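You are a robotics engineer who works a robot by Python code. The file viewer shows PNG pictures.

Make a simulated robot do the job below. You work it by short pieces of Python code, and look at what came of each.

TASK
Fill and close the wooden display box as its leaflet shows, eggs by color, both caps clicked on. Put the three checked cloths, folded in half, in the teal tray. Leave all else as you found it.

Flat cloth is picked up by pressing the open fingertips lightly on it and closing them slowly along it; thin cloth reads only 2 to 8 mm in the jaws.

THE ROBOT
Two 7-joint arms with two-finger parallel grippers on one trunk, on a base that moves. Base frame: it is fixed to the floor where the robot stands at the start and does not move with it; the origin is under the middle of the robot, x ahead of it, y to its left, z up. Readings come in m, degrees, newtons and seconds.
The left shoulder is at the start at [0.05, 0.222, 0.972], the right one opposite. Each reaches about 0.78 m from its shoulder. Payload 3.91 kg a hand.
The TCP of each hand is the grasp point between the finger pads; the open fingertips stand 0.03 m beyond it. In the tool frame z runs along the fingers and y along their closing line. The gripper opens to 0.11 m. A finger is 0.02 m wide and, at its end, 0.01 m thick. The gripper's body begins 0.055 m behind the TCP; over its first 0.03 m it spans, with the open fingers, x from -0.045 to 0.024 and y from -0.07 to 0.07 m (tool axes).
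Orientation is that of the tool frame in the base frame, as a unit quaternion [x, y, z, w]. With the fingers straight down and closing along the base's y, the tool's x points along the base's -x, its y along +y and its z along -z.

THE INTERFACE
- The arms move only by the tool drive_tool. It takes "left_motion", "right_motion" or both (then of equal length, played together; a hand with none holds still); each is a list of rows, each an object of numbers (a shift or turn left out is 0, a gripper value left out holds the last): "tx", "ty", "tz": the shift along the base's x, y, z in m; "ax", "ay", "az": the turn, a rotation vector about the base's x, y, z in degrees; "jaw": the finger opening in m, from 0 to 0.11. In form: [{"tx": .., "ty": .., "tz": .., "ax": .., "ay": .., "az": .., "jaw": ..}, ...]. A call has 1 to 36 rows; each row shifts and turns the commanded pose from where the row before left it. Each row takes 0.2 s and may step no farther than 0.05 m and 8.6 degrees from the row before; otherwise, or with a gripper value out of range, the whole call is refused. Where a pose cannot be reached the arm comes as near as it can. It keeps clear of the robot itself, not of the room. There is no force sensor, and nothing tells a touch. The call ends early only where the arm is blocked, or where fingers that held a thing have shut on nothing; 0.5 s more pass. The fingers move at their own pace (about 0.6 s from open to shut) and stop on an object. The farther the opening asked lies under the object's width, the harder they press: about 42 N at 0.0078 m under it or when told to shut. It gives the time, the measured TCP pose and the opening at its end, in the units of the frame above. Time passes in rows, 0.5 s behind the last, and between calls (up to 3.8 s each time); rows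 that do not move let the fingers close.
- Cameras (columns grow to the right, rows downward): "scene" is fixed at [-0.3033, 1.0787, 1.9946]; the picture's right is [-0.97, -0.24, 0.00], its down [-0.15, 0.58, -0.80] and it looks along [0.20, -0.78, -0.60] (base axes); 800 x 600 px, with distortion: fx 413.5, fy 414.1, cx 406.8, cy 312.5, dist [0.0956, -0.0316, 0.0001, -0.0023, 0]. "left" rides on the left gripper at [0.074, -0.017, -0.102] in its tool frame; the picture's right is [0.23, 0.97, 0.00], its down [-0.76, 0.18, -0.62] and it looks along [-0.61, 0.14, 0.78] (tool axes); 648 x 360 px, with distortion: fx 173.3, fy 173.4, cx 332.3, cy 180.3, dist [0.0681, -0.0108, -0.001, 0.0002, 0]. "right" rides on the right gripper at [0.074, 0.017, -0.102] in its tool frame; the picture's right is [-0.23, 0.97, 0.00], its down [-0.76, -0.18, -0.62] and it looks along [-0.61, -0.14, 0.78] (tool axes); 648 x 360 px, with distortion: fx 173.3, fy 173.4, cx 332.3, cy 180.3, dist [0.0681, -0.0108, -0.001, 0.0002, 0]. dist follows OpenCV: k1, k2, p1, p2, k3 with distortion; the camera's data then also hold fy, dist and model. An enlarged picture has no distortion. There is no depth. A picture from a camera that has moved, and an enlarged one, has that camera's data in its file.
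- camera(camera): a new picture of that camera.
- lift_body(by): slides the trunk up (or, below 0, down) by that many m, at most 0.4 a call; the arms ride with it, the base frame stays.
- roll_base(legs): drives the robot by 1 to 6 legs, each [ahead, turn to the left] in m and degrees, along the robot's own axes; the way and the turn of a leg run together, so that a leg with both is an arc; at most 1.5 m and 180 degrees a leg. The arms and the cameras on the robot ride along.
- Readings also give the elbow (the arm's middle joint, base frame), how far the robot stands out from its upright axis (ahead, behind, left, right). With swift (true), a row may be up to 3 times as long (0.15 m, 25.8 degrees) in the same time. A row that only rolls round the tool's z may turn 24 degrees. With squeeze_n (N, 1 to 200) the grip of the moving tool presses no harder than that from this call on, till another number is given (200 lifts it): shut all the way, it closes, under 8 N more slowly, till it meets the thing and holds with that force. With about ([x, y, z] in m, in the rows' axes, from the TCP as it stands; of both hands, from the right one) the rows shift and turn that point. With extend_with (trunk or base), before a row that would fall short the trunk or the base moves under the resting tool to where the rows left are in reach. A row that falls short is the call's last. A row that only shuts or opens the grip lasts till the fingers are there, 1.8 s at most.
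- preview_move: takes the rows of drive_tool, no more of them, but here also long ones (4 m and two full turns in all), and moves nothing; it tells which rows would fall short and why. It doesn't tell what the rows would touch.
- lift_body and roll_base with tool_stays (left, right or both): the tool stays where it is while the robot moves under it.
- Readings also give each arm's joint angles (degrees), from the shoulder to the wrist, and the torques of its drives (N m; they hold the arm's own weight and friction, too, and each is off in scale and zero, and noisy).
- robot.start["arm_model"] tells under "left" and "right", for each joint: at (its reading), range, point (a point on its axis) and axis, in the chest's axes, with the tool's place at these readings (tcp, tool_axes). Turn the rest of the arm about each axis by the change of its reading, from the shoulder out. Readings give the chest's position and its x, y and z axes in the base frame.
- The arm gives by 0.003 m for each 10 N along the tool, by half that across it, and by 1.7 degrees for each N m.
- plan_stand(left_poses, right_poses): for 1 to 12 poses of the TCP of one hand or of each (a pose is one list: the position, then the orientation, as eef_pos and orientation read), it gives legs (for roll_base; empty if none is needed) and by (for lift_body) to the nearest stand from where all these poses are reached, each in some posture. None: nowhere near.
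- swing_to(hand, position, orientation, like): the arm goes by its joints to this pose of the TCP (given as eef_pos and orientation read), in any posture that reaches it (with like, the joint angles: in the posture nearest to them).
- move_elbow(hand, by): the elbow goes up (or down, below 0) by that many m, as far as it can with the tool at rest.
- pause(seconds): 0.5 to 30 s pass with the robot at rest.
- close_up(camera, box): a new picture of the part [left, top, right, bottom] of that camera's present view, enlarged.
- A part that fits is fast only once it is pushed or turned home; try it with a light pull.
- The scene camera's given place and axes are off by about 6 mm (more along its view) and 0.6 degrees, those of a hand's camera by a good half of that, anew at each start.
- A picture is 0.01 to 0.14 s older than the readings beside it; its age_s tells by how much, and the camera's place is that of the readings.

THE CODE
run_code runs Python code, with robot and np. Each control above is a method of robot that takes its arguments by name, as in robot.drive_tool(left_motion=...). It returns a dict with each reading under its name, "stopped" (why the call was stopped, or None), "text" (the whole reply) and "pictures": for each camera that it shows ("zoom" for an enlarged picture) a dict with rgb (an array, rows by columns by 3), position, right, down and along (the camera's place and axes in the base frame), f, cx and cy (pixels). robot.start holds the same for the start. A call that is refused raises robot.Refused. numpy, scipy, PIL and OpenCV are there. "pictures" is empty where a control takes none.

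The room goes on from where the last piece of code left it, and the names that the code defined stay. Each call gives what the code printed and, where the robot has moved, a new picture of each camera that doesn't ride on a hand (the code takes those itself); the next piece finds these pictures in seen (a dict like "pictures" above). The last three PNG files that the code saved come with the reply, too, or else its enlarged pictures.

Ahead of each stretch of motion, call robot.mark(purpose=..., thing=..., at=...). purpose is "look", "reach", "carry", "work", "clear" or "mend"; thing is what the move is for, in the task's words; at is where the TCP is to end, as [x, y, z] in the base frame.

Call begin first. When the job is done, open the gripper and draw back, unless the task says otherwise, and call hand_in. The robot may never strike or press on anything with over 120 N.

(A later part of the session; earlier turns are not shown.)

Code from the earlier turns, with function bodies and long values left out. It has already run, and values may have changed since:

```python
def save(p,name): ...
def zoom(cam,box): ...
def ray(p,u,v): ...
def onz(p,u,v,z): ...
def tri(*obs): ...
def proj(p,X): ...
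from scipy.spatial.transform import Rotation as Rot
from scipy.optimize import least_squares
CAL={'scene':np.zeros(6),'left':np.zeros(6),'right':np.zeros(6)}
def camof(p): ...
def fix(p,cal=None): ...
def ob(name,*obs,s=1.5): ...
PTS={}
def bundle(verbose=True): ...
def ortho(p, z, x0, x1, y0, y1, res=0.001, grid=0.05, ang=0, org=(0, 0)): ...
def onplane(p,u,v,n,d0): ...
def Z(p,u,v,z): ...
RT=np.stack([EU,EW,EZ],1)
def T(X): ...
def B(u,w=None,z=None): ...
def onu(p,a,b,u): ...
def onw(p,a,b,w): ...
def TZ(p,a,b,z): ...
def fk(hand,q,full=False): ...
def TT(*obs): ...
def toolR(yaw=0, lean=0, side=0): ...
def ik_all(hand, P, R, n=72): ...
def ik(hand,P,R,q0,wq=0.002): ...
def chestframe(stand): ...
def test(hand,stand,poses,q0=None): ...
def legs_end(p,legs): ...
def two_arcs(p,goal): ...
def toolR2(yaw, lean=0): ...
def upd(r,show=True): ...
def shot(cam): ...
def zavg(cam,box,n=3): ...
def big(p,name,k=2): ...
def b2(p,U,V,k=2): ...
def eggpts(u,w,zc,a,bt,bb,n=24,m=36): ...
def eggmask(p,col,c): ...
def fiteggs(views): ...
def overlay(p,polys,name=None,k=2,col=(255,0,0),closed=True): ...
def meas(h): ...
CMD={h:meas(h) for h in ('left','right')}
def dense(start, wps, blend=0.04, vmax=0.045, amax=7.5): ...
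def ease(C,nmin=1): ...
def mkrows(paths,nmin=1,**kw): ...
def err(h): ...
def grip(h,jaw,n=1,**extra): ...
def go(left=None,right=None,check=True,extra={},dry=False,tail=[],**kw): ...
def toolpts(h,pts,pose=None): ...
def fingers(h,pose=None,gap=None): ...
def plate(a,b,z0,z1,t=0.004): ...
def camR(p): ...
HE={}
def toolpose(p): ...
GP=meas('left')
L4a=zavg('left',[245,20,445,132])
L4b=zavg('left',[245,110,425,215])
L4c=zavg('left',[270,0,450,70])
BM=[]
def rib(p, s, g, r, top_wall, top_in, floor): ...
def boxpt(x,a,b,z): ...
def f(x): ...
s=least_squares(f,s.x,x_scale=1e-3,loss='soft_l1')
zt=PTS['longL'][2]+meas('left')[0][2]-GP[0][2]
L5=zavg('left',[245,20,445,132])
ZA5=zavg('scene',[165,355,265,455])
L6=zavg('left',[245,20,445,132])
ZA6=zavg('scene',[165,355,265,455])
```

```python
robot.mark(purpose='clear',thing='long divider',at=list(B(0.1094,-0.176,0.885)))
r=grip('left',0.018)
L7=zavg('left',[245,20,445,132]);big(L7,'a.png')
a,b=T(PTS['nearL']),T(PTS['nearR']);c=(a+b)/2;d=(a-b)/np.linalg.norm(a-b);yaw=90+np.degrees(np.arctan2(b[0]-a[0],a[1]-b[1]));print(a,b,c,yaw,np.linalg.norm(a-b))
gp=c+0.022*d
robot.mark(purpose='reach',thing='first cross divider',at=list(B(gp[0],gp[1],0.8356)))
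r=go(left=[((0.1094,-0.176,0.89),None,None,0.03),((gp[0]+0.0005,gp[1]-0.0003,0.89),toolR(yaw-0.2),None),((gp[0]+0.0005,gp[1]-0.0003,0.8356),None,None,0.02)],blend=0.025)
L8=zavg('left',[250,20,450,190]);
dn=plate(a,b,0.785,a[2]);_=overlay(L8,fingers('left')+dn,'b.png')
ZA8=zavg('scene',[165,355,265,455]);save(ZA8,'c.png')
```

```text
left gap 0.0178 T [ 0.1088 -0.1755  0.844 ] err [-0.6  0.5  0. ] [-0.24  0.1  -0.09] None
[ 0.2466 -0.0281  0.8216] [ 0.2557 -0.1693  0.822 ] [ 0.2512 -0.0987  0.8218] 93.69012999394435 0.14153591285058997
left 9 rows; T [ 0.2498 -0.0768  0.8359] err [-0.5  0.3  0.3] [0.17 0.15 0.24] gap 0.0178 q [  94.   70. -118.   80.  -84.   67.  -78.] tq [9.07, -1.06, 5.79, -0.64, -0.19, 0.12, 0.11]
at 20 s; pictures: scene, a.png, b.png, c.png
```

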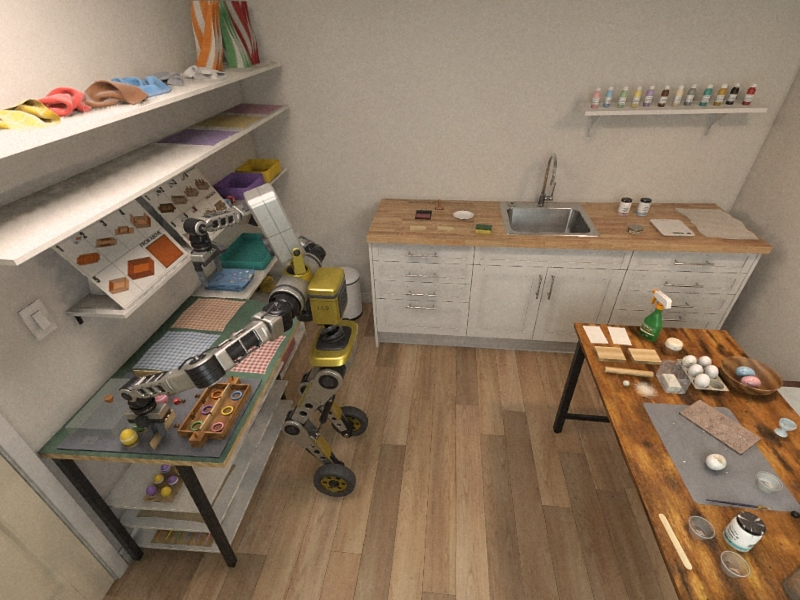

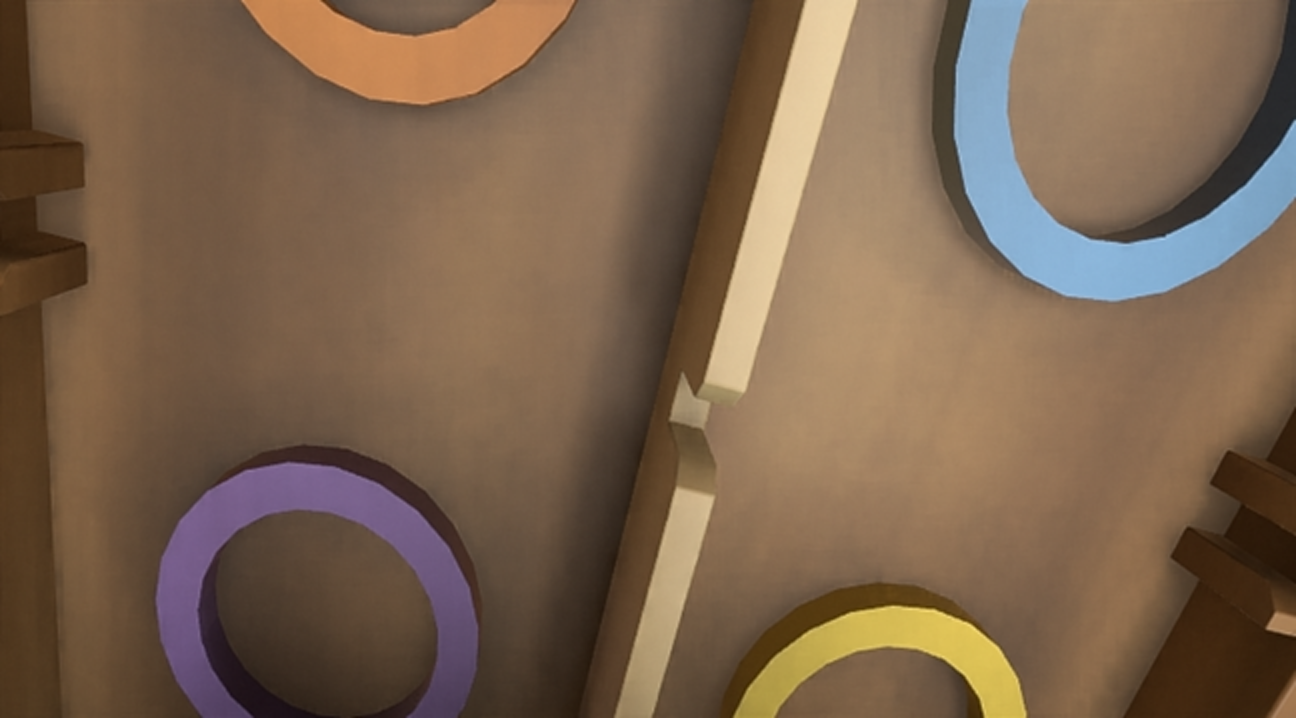

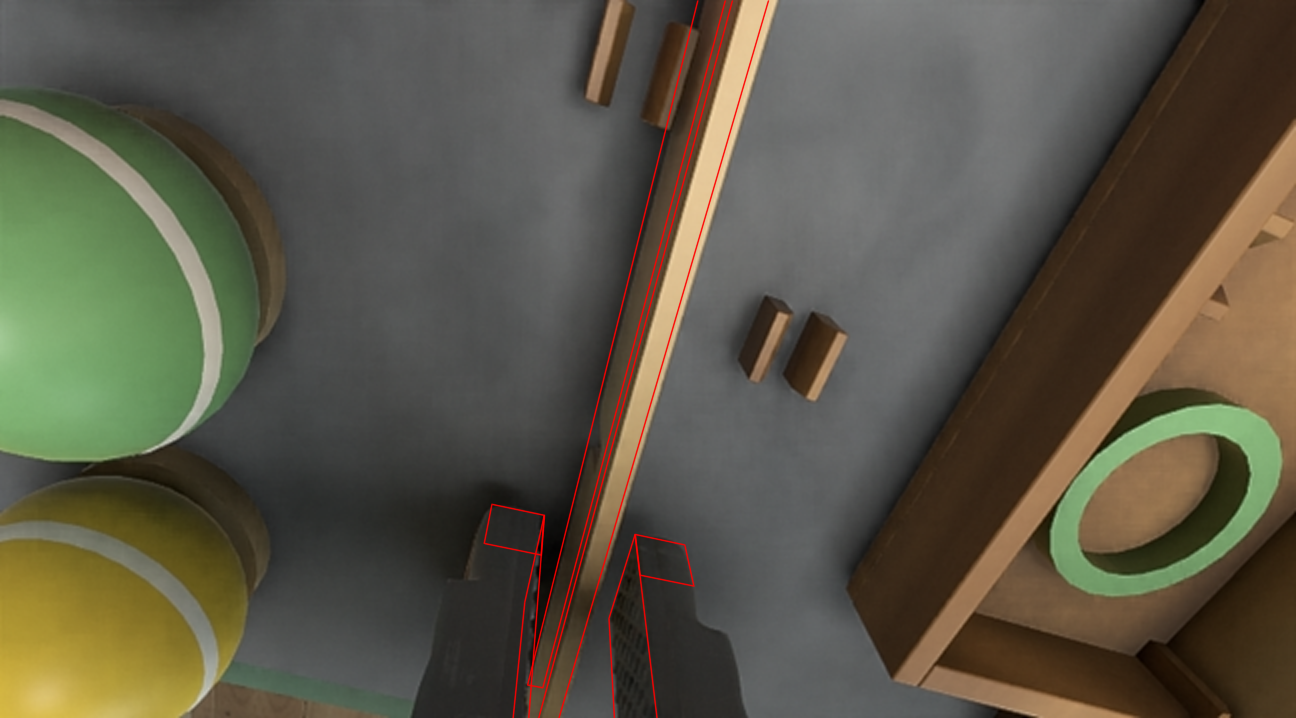

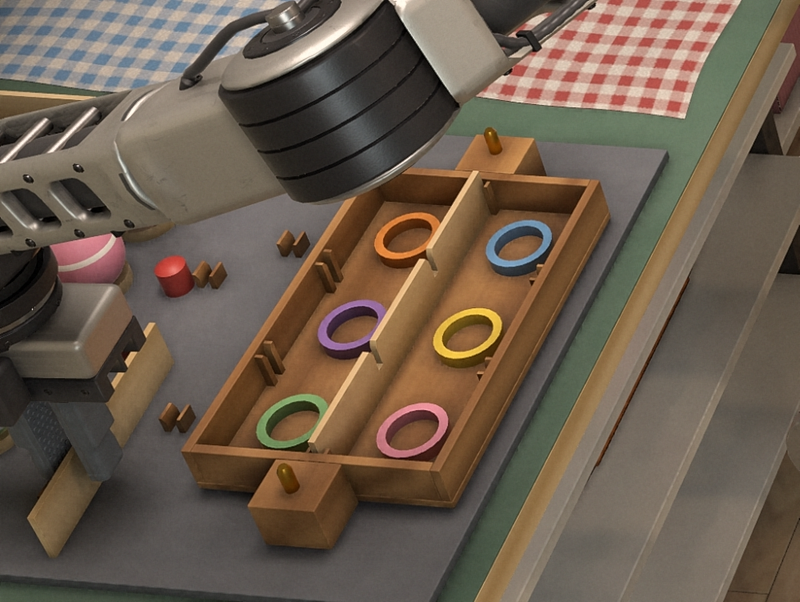

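```python
L8b=zavg('left',[290,0,440,85])
r=grip('left',0.0);GP=meas('left')
robot.mark(purpose='carry',thing='first cross divider into the display box',at=list(B(0.1313,-0.157,0.8445)))
r=go(left=[((gp[0]+0.0005,gp[1]-0.0003,0.875),None,None,0.03),((0.225,-0.095,0.905),toolR(75),None),((0.1315,-0.1574,0.905),toolR(4),None),((0.1315,-0.1574,0.8865),toolR(-0.1),None,0.02)],blend=0.02)
L9=shot('left');big(L9,'a.png')
L9a=zavg('left',[255,0,455,112]);big(L9a,'b.png')
L9b=zavg('left',[255,85,455,197]);big(L9b,'c.png')
```

```text
left gap 0.003 T [ 0.2497 -0.0766  0.836 ] err [-0.5  0.4  0.4] [0.17 0.15 0.24] None
left 16 rows; T [ 0.131  -0.1571  0.8868] err [-0.5  0.3  0.3] [-0.12 -0.1   0.03] gap 0.003 q [  98.   92. -111.  121.  -97.   79. -151.] tq [3.95, -1.91, 5.89, -0.29, -0.09, 0.06, 0.03]
at 25 s; pictures: scene, a.png, b.png, c.png
```

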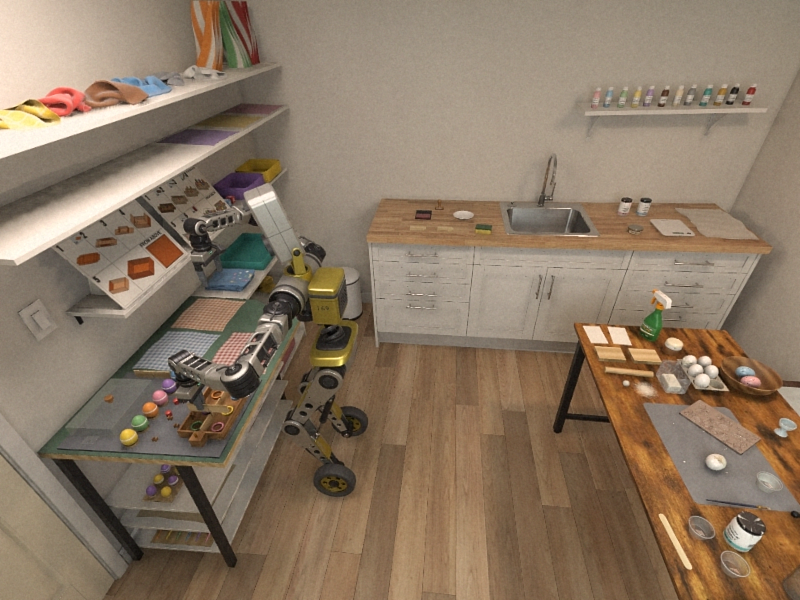

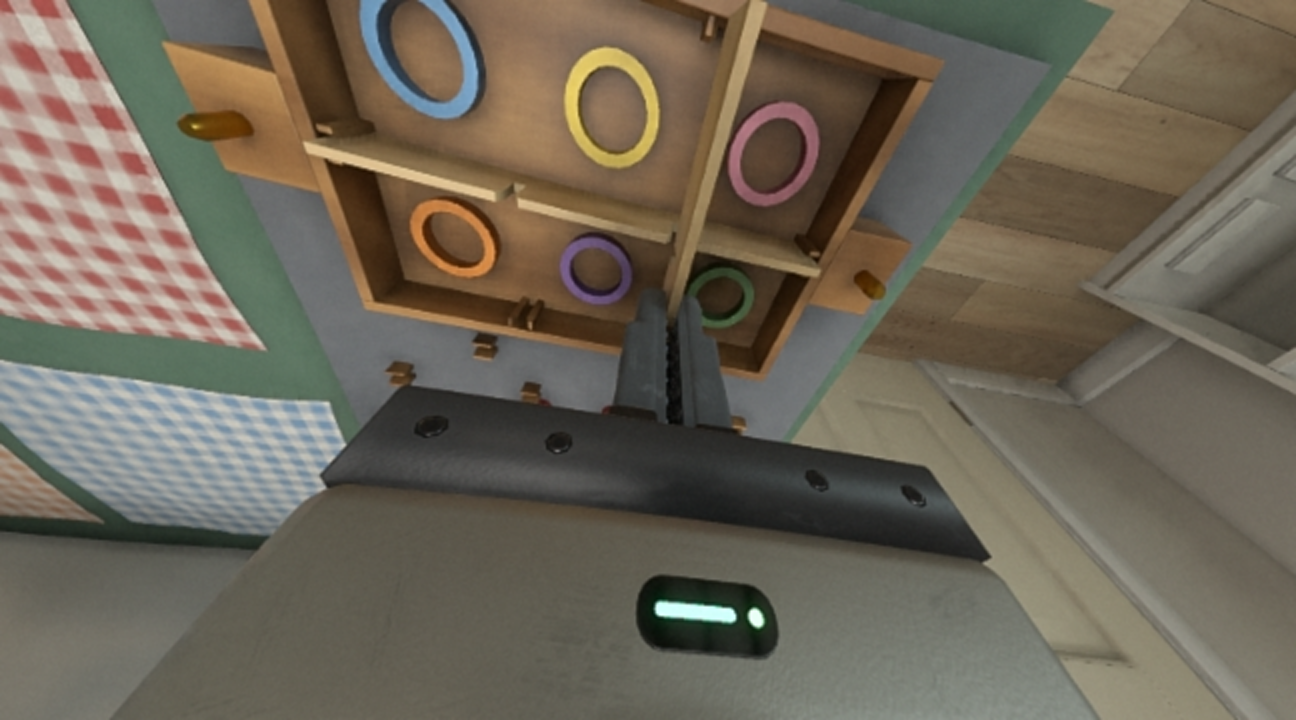

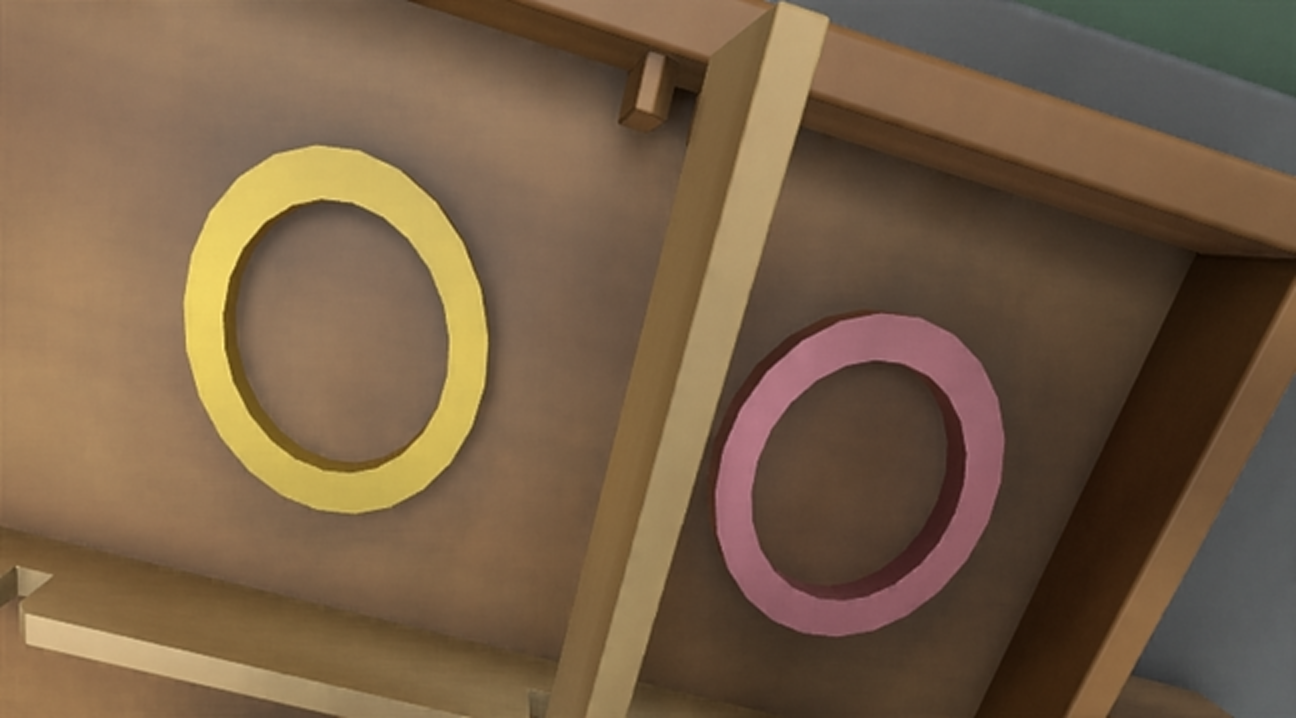

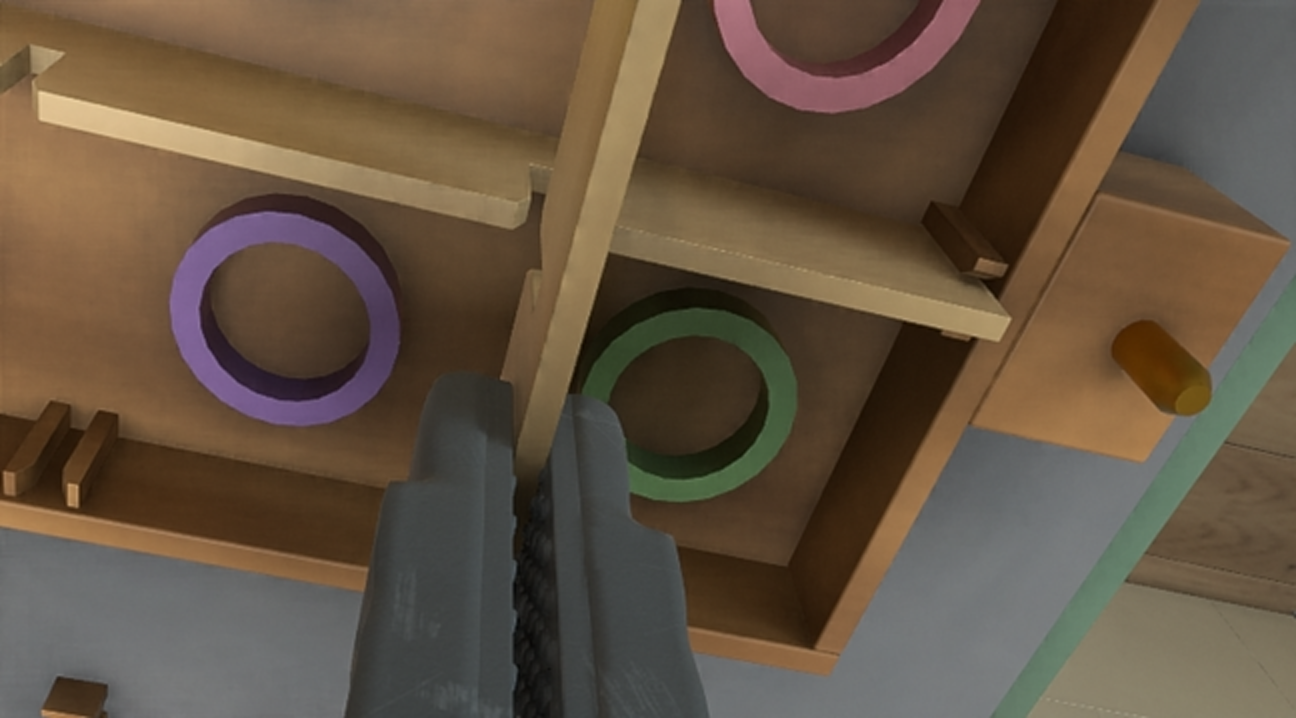

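```python
zt=0.8218+meas('left')[0][2]-GP[0][2];print(zt)
print('held end',[TZ(*b2(L9a,*uv),zt) for uv in [(781,1),(830,15),(586,717),(626,717)]])
print('held near fingers',[TZ(*b2(L9b,*uv),zt) for uv in [(523,430),(555,430)]])
print('rib top',[TZ(*b2(L9a,*uv),0.8201) for uv in [(648,52),(665,56),(637,108),(656,113)]])
print('far ribs',[TZ(*b2(L9b,*uv),0.8201) for uv in [(5,471),(16,473),(4,495),(16,497),(66,482),(78,484),(68,506),(79,508)]])
print('long top',[TZ(*b2(L9b,*uv),0.830) for uv in [(39,90),(39,121),(517,200),(514,229),(1011,317),(1001,342)]])
print('rings',TZ(*b2(L9b,285,317),0.8027),TZ(*b2(L9b,689,403),0.8027),'corner',TZ(*b2(L9b,831,675),0.8212),'pin',TZ(*b2(L9b,1190,400),0.8408))
```

```text
0.8726000000000002
held end [array([ 0.0388, -0.1582,  0.8726]), array([ 0.0387, -0.1545,  0.8726]), array([ 0.091 , -0.1583,  0.8726]), array([ 0.0901, -0.1544,  0.8726])]
held near fingers [array([ 0.1192, -0.1582,  0.8726]), array([ 0.1184, -0.1546,  0.8726])]
rib top [array([ 0.0384, -0.1633,  0.8201]), array([ 0.0383, -0.1615,  0.8201]), array([ 0.0429, -0.1632,  0.8201]), array([ 0.0428, -0.161 ,  0.8201])]
far ribs [array([ 0.1766, -0.237 ,  0.8201]), array([ 0.1766, -0.2351,  0.8201]), array([ 0.1818, -0.2374,  0.8201]), array([ 0.1817, -0.2353,  0.8201]), array([ 0.1765, -0.2266,  0.8201]), array([ 0.1764, -0.2246,  0.8201]), array([ 0.1816, -0.2264,  0.8201]), array([ 0.1816, -0.2245,  0.8201])]
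long top [array([ 0.1078, -0.2262,  0.83  ]), array([ 0.1118, -0.2263,  0.83  ]), array([ 0.1075, -0.1616,  0.83  ]), array([ 0.1116, -0.1611,  0.83  ]), array([ 0.1078, -0.0862,  0.83  ]), array([ 0.1118, -0.0857,  0.83  ])]
rings [ 0.1455 -0.1943  0.8027] [ 0.1454 -0.1203  0.8027] corner [ 0.1874 -0.0789  0.8212] pin [ 0.11   -0.0606  0.8408]
at 25 s; pictures: none, as the robot has not moved
```

```python
r=go(left=[((0.1317,-0.1579,0.8635),None,None,0.009)])
L10=zavg('left',[255,0,455,112])
dif=np.abs(L10['rgb'].astype(float)-L9a['rgb'])
e=err('left')
if abs(e[0][2])<1.0:
    r=go(left=[((0.1317,-0.1579,0.8440),None,None,0.009)])
L11=zavg('left',[255,0,455,112]);big(L10,'a.png');big(L11,'b.png')
L11b=zavg('left',[255,85,455,197]);big(L11b,'c.png')
```

```text
left 5 rows; T [ 0.1308 -0.1575  0.8677] err [-0.9  0.4  4.2] [ 0.04 -0.92  0.25] gap 0.003 q [  95.   92. -112.  121. -100.   75. -150.] tq [2.17, -2.76, 2.85, -0.81, -0.05, -0.2, 0.03]
at 26 s; pictures: scene, a.png, b.png, c.png
```

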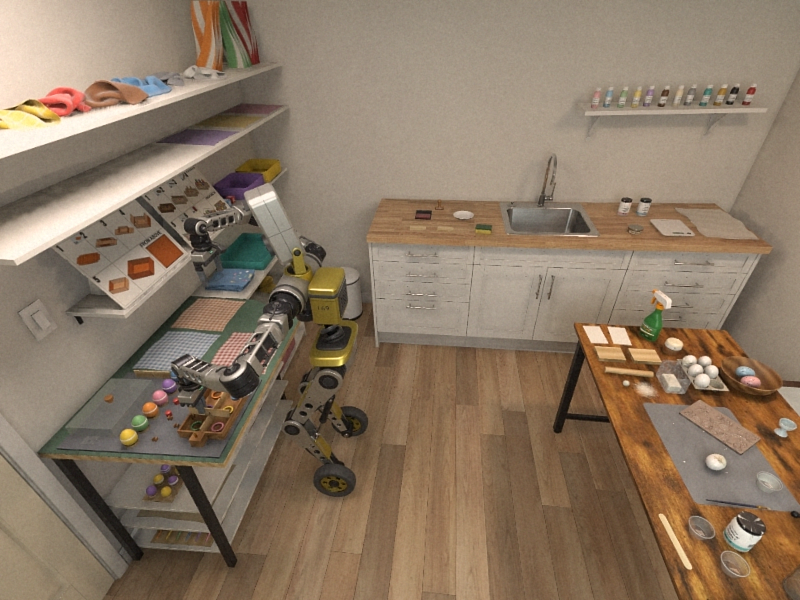

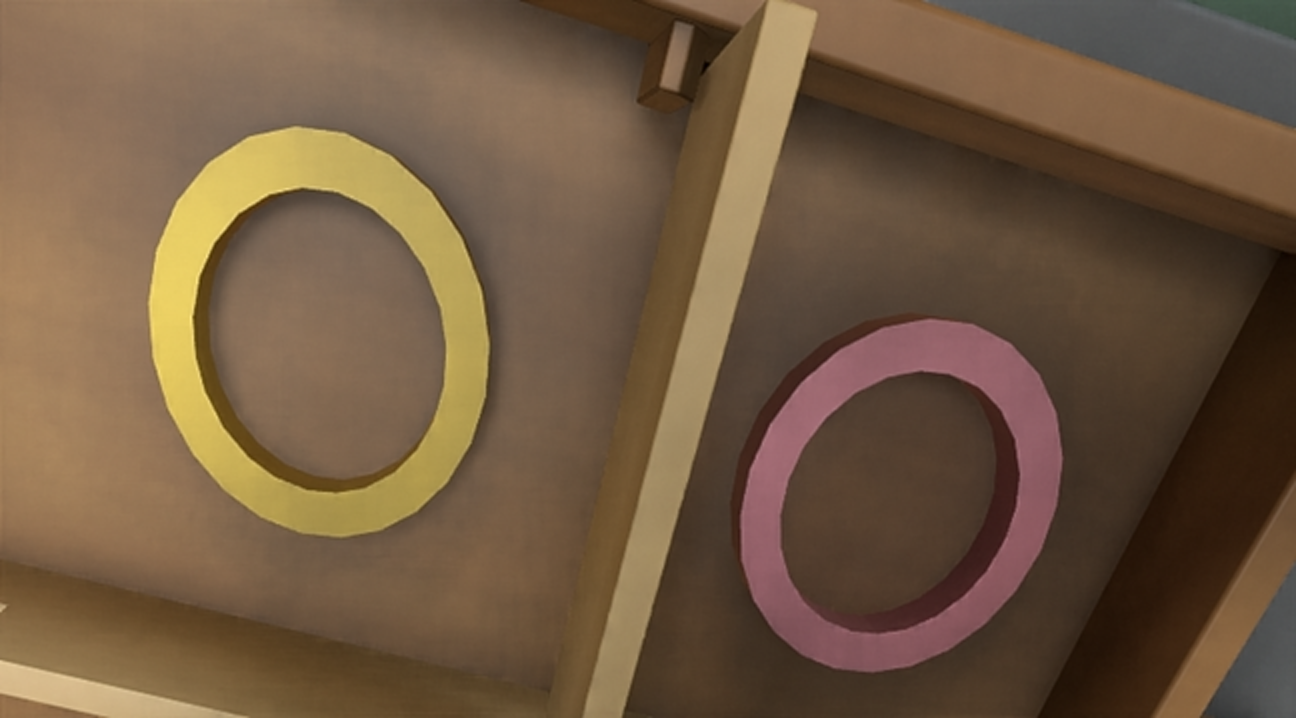

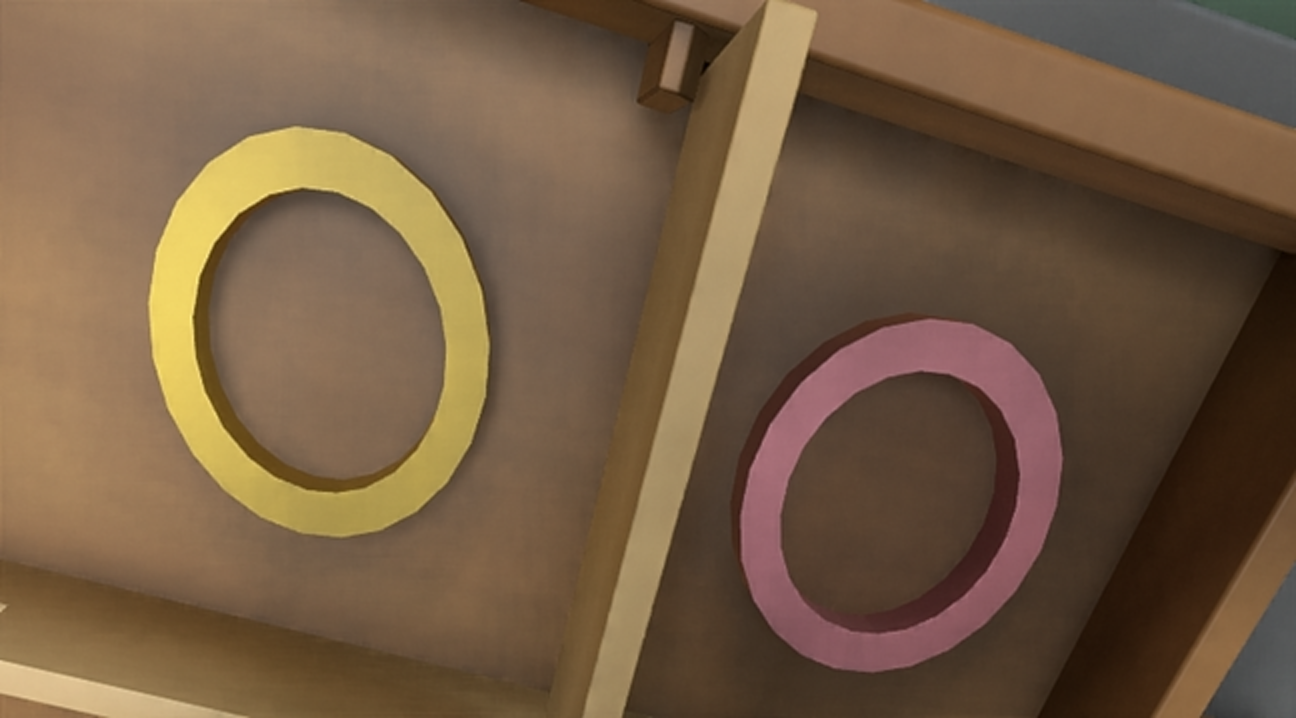

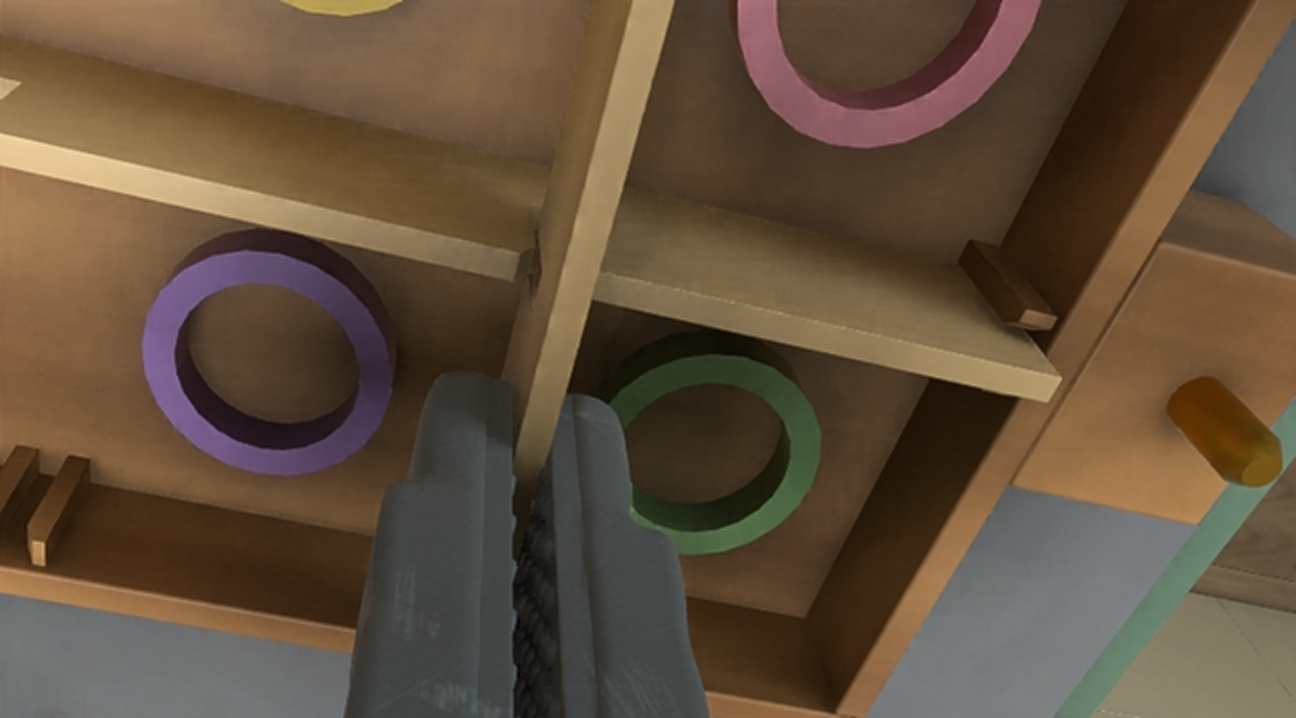

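```python
ZA11=zavg('scene',[175,390,245,442],6);big(ZA11,'a.png',1.6)
print('rib top',[TZ(*b2(L11,*uv),0.8201) for uv in [(674,21),(694,26),(661,89),(682,94)]])
for z in (0.848,0.85,0.852): print('held end',z,[TZ(*b2(L11,*uv),z) for uv in [(768,0),(817,11)]])
print('held line',[TZ(*b2(L11,*uv),0.852) for uv in [(584,717),(624,717)]],[TZ(*b2(L11b,*uv),0.8535) for uv in [(523,430),(555,430)]])
print('far ribs',[TZ(*b2(L11b,*uv),0.8201) for uv in [(28,541),(43,543),(32,565),(45,567)]])
print('long top',[TZ(*b2(L11b,*uv),0.830) for uv in [(519,251),(515,281),(1061,377),(1048,402)]])
L11c=zavg('left',[290,110,400,172]);big(L11c,'b.png')
```

```text
rib top [array([ 0.0382, -0.1634,  0.8201]), array([ 0.0381, -0.1615,  0.8201]), array([ 0.0429, -0.1631,  0.8201]), array([ 0.0428, -0.1611,  0.8201])]
held end 0.848 [array([ 0.0384, -0.1591,  0.848 ]), array([ 0.0381, -0.1554,  0.848 ])]
held end 0.85 [array([ 0.0387, -0.1594,  0.85  ]), array([ 0.0384, -0.1557,  0.85  ])]
held end 0.852 [array([ 0.0389, -0.1596,  0.852 ]), array([ 0.0387, -0.156 ,  0.852 ])]
held line [array([ 0.0913, -0.1588,  0.852 ]), array([ 0.0904, -0.1549,  0.852 ])] [array([ 0.119 , -0.1586,  0.8535]), array([ 0.1182, -0.1549,  0.8535])]
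far ribs [array([ 0.1767, -0.2271,  0.8201]), array([ 0.1765, -0.2247,  0.8201]), array([ 0.1816, -0.2266,  0.8201]), array([ 0.1815, -0.2246,  0.8201])]
long top [array([ 0.1075, -0.1618,  0.83  ]), array([ 0.1115, -0.1613,  0.83  ]), array([ 0.1077, -0.0864,  0.83  ]), array([ 0.1116, -0.0861,  0.83  ])]
at 26 s; pictures: a.png, b.png
```

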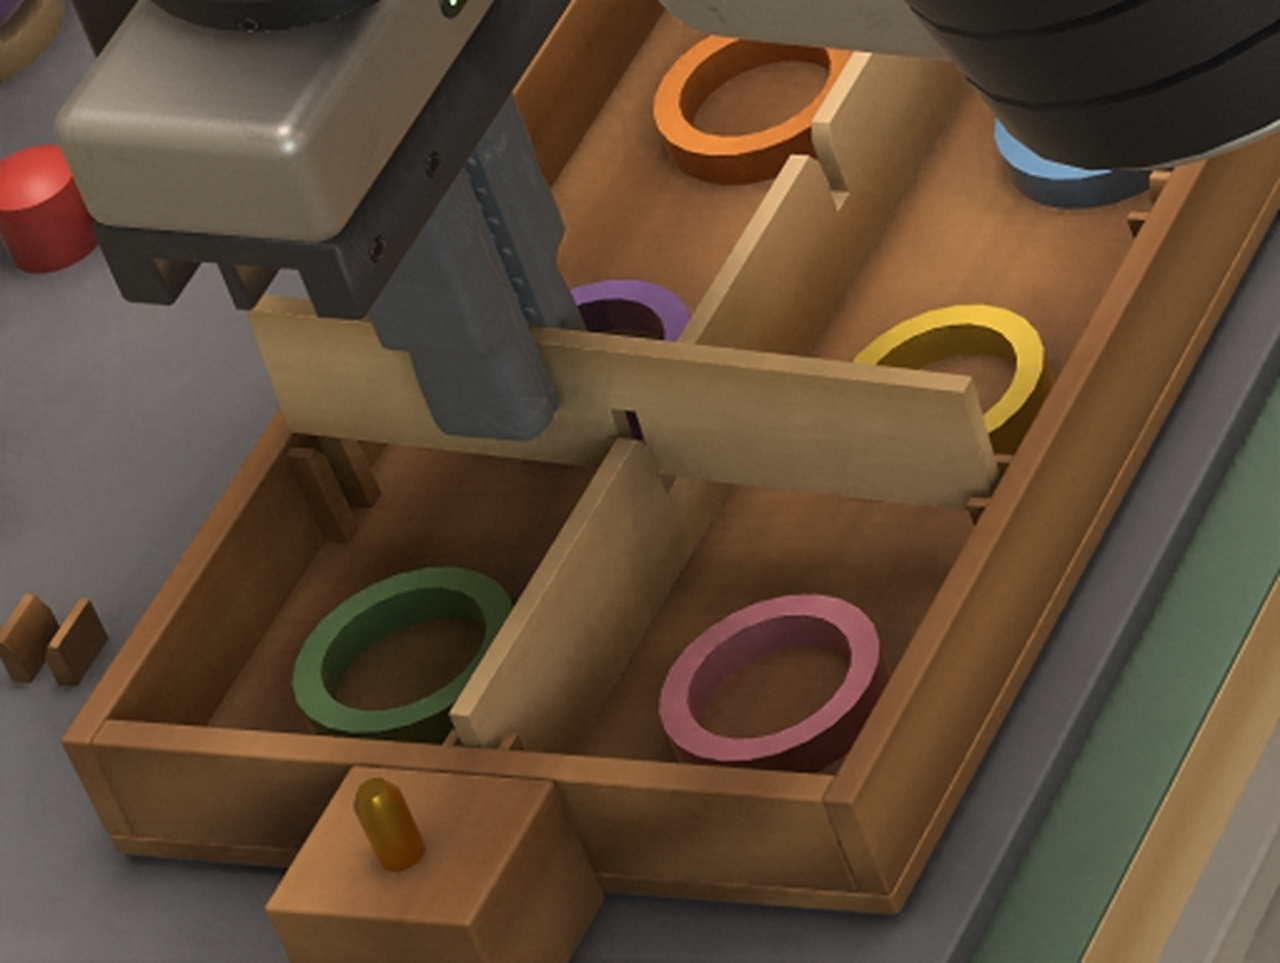

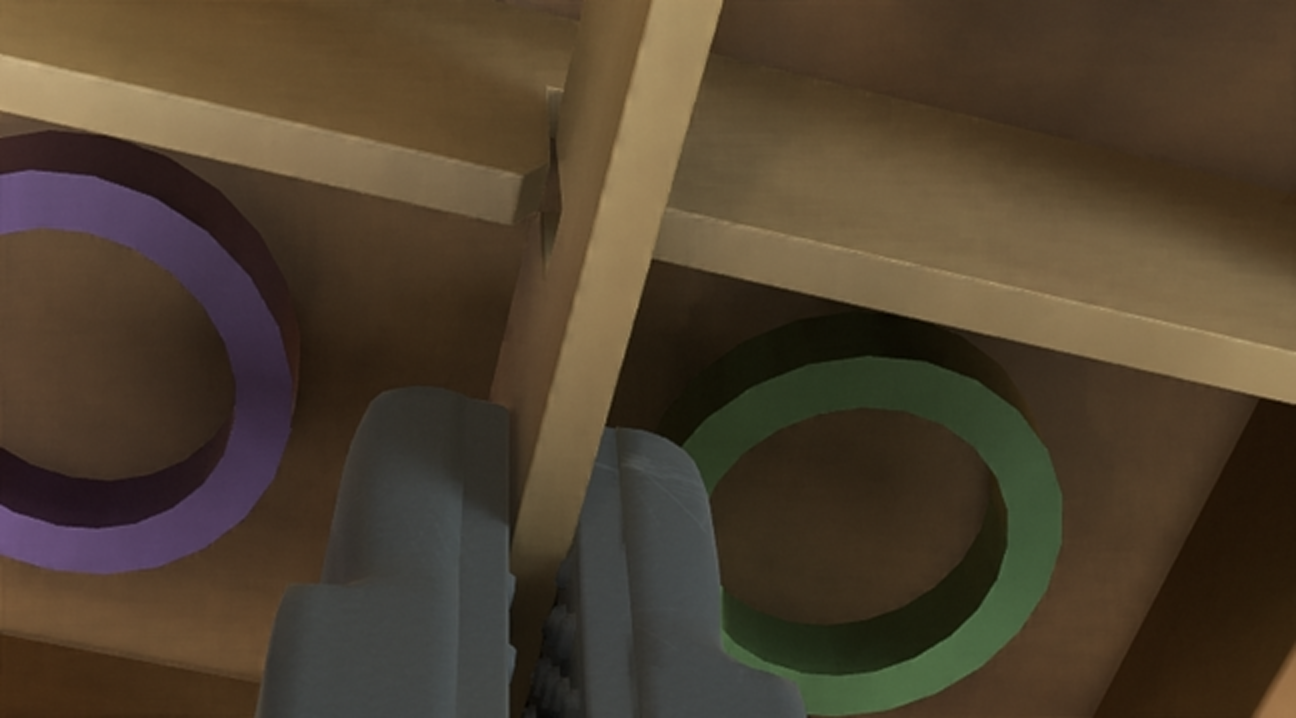

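```python
HE['left']=(np.array([0.0738,-0.017,-0.1018]),HE['left'][1])
def intool(p,u,v,y):
    P,R=toolpose(p);o,d=ray(fix(p),u,v);o=R.T@(o-P);d=R.T@d;return o+d*(y-o[1])/d[1]
def toolz(p,u,v,z):
    P,R=toolpose(p);o,d=ray(fix(p),u,v);o=R.T@(o-P);d=R.T@d;return o+d*(z-o[2])/d[2]
a0=[toolz(*b2(L9a,*uv),0.0142) for uv in [(781,1),(830,15),(586,717),(626,717)]];print(a0)
print('after',[intool(*b2(L11,*uv),y) for uv,y in zip([(768,0),(817,11),(584,717),(624,717)],[a[1] for a in a0])])
# scene view: corners of the divider's left face (w=-0.155)
k=1.6
for nm,uv in [('top far',(252,310)),('top near',(965,392)),('bottom far',(290,432)),('bottom near',(988,508)),('notch top',(621,410))]:
    print(nm,onw(*b2(ZA11,*uv,k),-0.1549))
print('box corners',TZ(*b2(ZA11,66,740,k),0.8212),TZ(*b2(ZA11,852,803,k),0.8212),'inner',TZ(*b2(ZA11,108,719,k),0.8212),TZ(*b2(ZA11,835,776,k),0.8212))
print(T(toolpose(L11)[0]),T(meas('left')[0]),np.degrees(Rot.from_matrix(toolpose(L11)[1]@toolR(0).T).as_rotvec())@RT)
print(T(toolpose(L9a)[0]),np.degrees(Rot.from_matrix(toolpose(L9a)[1]@toolR(0).T).as_rotvec())@RT)
```

```text
[array([ 0.0927, -0.0009,  0.0142]), array([0.0928, 0.0028, 0.0142]), array([ 0.0403, -0.001 ,  0.0142]), array([0.0412, 0.0028, 0.0142])]
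after [array([ 0.0935, -0.0009,  0.0214]), array([0.0937, 0.0028, 0.0204]), array([ 0.0398, -0.001 ,  0.0156]), array([0.0408, 0.0028, 0.0154])]
top far [ 0.178  -0.1549  0.8583]
top near [ 0.0367 -0.1549  0.8492]
bottom far [ 0.1818 -0.1549  0.8227]
bottom near [ 0.0412 -0.1549  0.8152]
notch top [ 0.1098 -0.1549  0.8366]
box corners [ 0.1873 -0.0809  0.8212] [ 0.0324 -0.0804  0.8212] inner [ 0.1819 -0.0863  0.8212] [ 0.0383 -0.086   0.8212]
[ 0.1312 -0.1575  0.8673] [ 0.1308 -0.1575  0.8677] [ 0.064  -0.9131  0.183 ]
[ 0.1315 -0.1572  0.8864] [-0.0552 -0.109   0.0148]
at 26 s; pictures: none, as the robot has not moved
```

```python
Pm=np.array([0.1310,-0.1575,0.8675]);C0=np.array([0.11115,-0.1575,0.81685]);th0=3.5
def dpose(cu,cz,th,w=-0.1576):
    Rr=Rot.from_euler('y',th0-th,degrees=True).as_matrix()
    p=np.array([cu+0.0003,w,cz-0.0002])+Rr@(Pm-C0)
    return p,toolR(0,0.91-(th0-th))
robot.mark(purpose='mend',thing='first cross divider caught on the far wall',at=list(B(dpose(0.1098,0.7955,0)[0])))
p1,R1_=dpose(0.1098,0.8180,3.5);p2,R2_=dpose(0.1098,0.8125,2.2)
print(p1,p2)
r=go(left=[(p1,R1_,None,0.004)],nmin=2)
r=go(left=[(p2,R2_,None,0.003)])
ZA12=zavg('scene',[175,390,245,442],4);big(ZA12,'a.png',1.6)
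```

```text
[ 0.13   -0.1576  0.8685] [ 0.1311 -0.1576  0.8625]
left 2 rows; T [ 0.1298 -0.1574  0.8685] err [-0.2  0.2  0. ] [-0.06  0.22  0.15] gap 0.003 q [  95.   92. -112.  121.  -99.   75. -150.] tq [4.59, -1.81, 5.39, -0.01, -0.03, 0.24, 0.05]
left 4 rows; T [ 0.1309 -0.157   0.8632] err [-0.2  0.6  0.7] [-0.09 -0.04  0.04] gap 0.003 q [  94.   91. -112.  120.  -99.   75. -150.] tq [3.68, -1.99, 4.79, 0.17, -0.37, 0.03, 0.18]
at 28 s; pictures: scene, a.png
```

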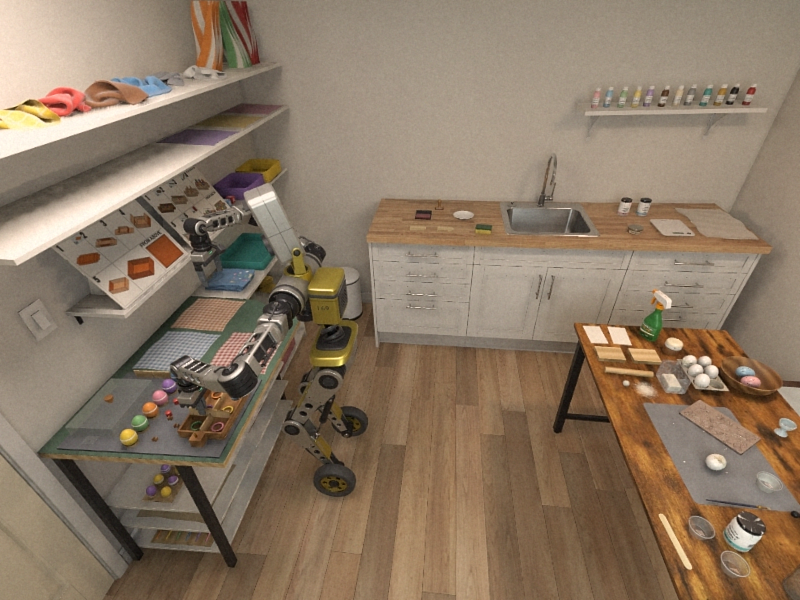

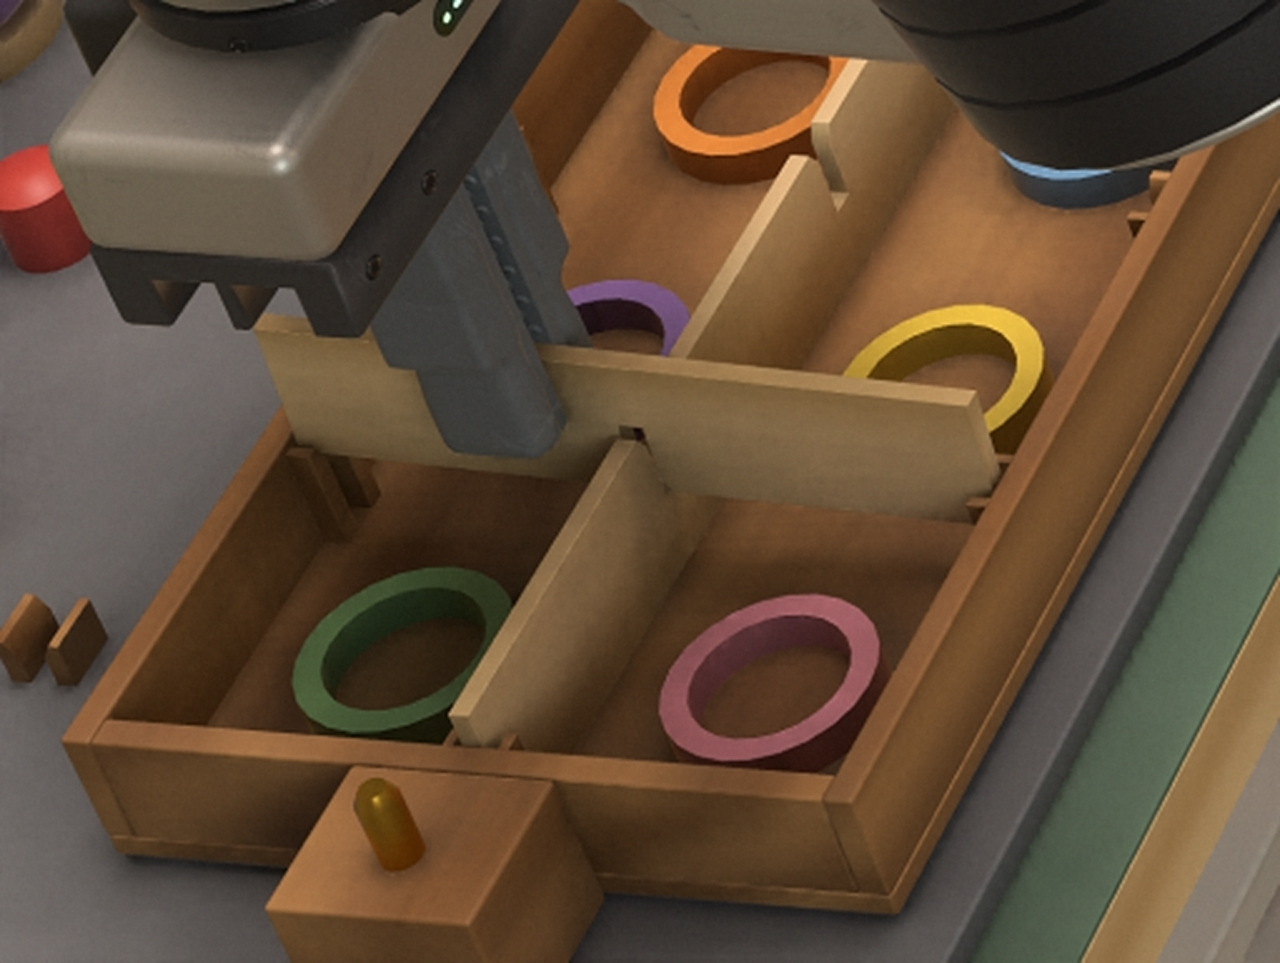

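```python
robot.mark(purpose='carry',thing='first cross divider into the display box',at=list(B(dpose(0.1098,0.795,0)[0])))
p3,R3_=dpose(0.1098,0.805,0.6);p4,R4_=dpose(0.1098,0.7945,0)
r=go(left=[(p3,R3_,None,0.005),(p4,R4_,None,0.005)],blend=0.002)
ZA13=zavg('scene',[175,390,245,442],4);big(ZA13,'a.png',1.6)
L13b=zavg('left',[255,85,455,197]);big(L13b,'b.png')
```

```text
left 6 rows; T [ 0.1329 -0.1574  0.8444] err [-0.1  0.2  0.8] [ 0.11  0.16 -0.07] gap 0.003 q [  92.   88. -114.  117.  -99.   73. -150.] tq [3.68, -1.47, 4.84, 0.22, 0.0, -0.03, 0.12]
at 29 s; pictures: scene, a.png, b.png
```

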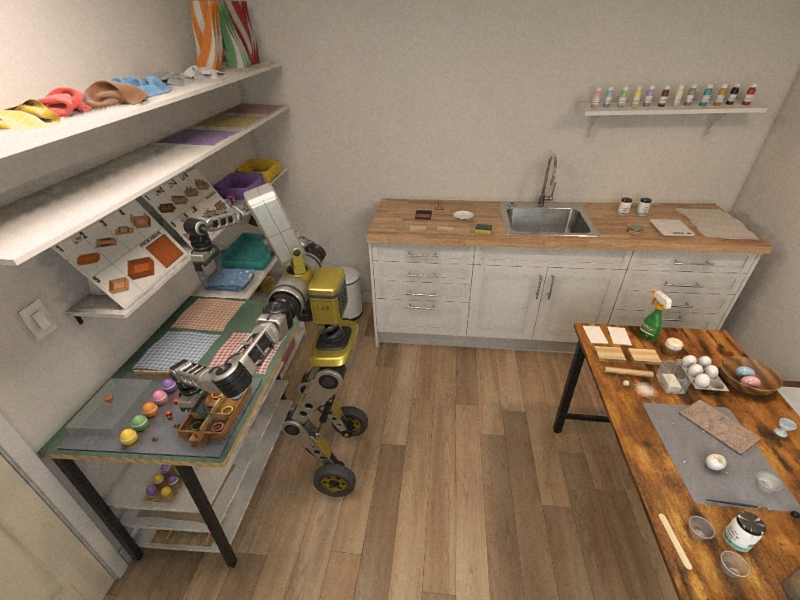

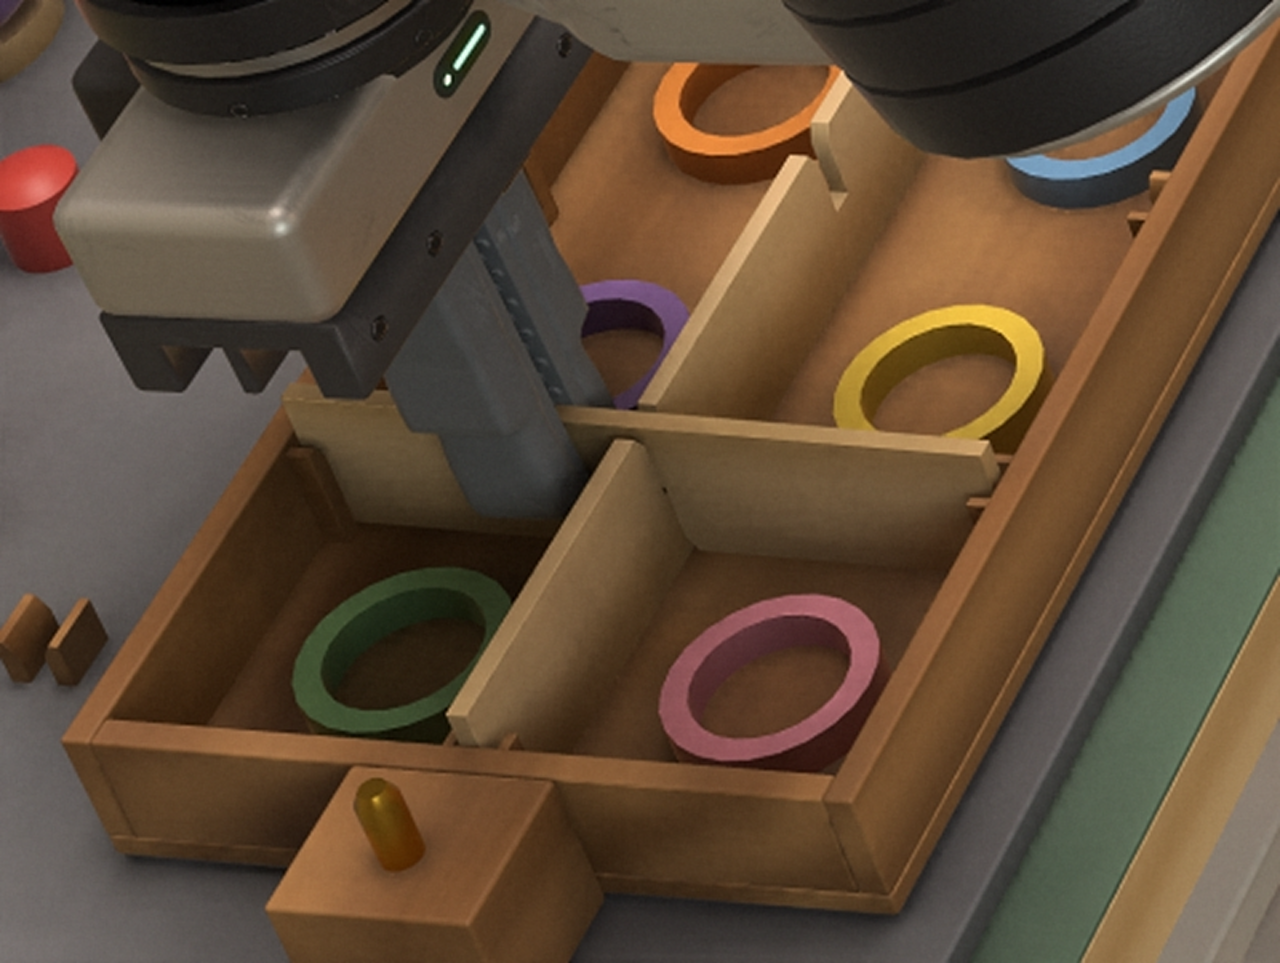

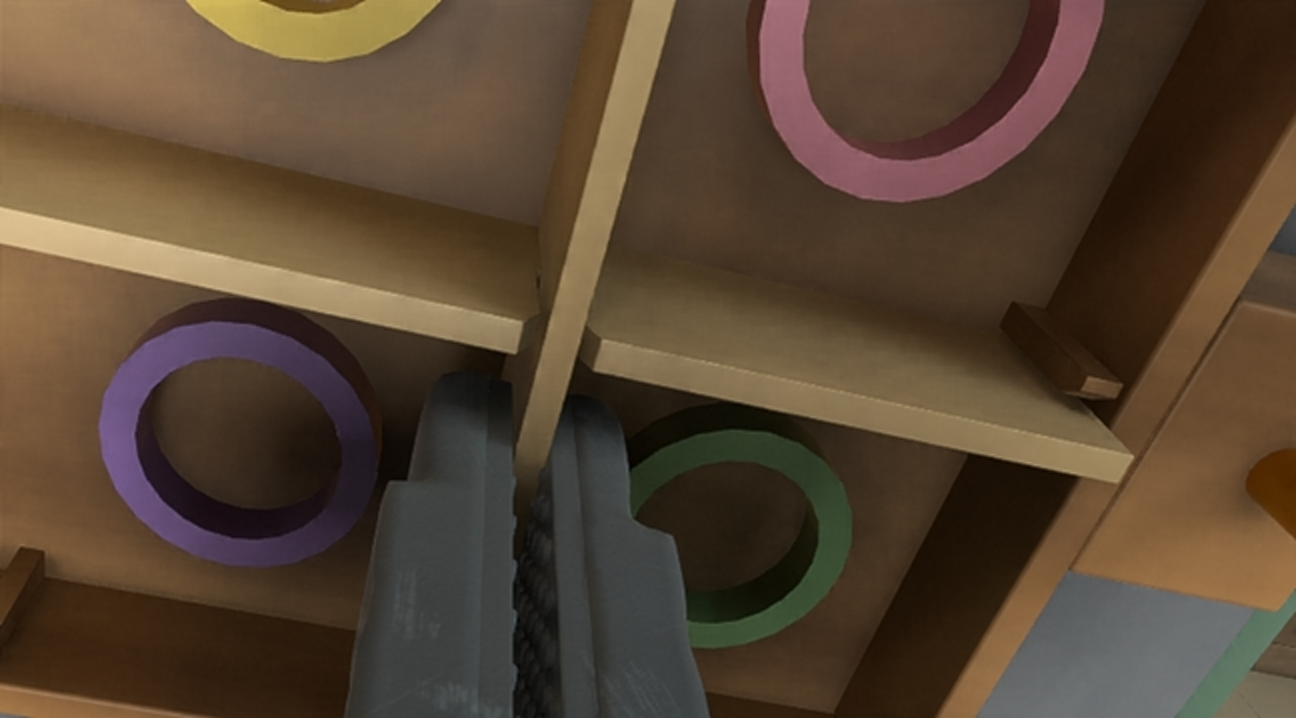

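```python
a,b=T(PTS['farN']),T(PTS['farF']);c=(a+b)/2;yaw=np.degrees(np.arctan2(b[1]-a[1],b[0]-a[0]));print(a,b,c,yaw,np.linalg.norm(a-b))
lean=15;Rg=toolR2(yaw,lean);zd=Rg[:,2]@RT
tip=np.array([c[0]-0.021,c[1],0.8046]);gp=tip-0.03*zd;print(gp)
p0=T(CMD['left'][0])
wp=[((p0[0],p0[1],0.895),None,None,0.03),((0.30,-0.31,0.92),toolR2(yaw,12),None),((gp[0]-0.012,gp[1],0.895),Rg,None),(gp,None,None,0.02)]
ip=np.array([0.1097,-0.231,0.8046+0.0087])+[-0.021,0,0]-0.03*zd
go(left=wp+[((gp[0]-0.012,gp[1],0.915),None,None),((0.25,-0.30,0.92),None,None),(ip+[0,0,0.045],toolR2(0,15),None),(ip,None,None)],dry=True,blend=0.025)
```

```text
[ 0.3735 -0.3521  0.8212] [ 0.5166 -0.352   0.8205] [ 0.445  -0.3521  0.8209] 0.03185874243797552 0.14310801746580595
[ 0.4163 -0.3521  0.8336]
PREVIEW 23 left hand would fall short: row 21 (row 21: joint 4 at its end (1 is at the shoulder); short by 0.017 m and 0.0 degrees; another posture of the arm reaches the last pose; with extend_with the robot looks for a place from which the rows are in reach)
at 29 s; pictures: scene
```

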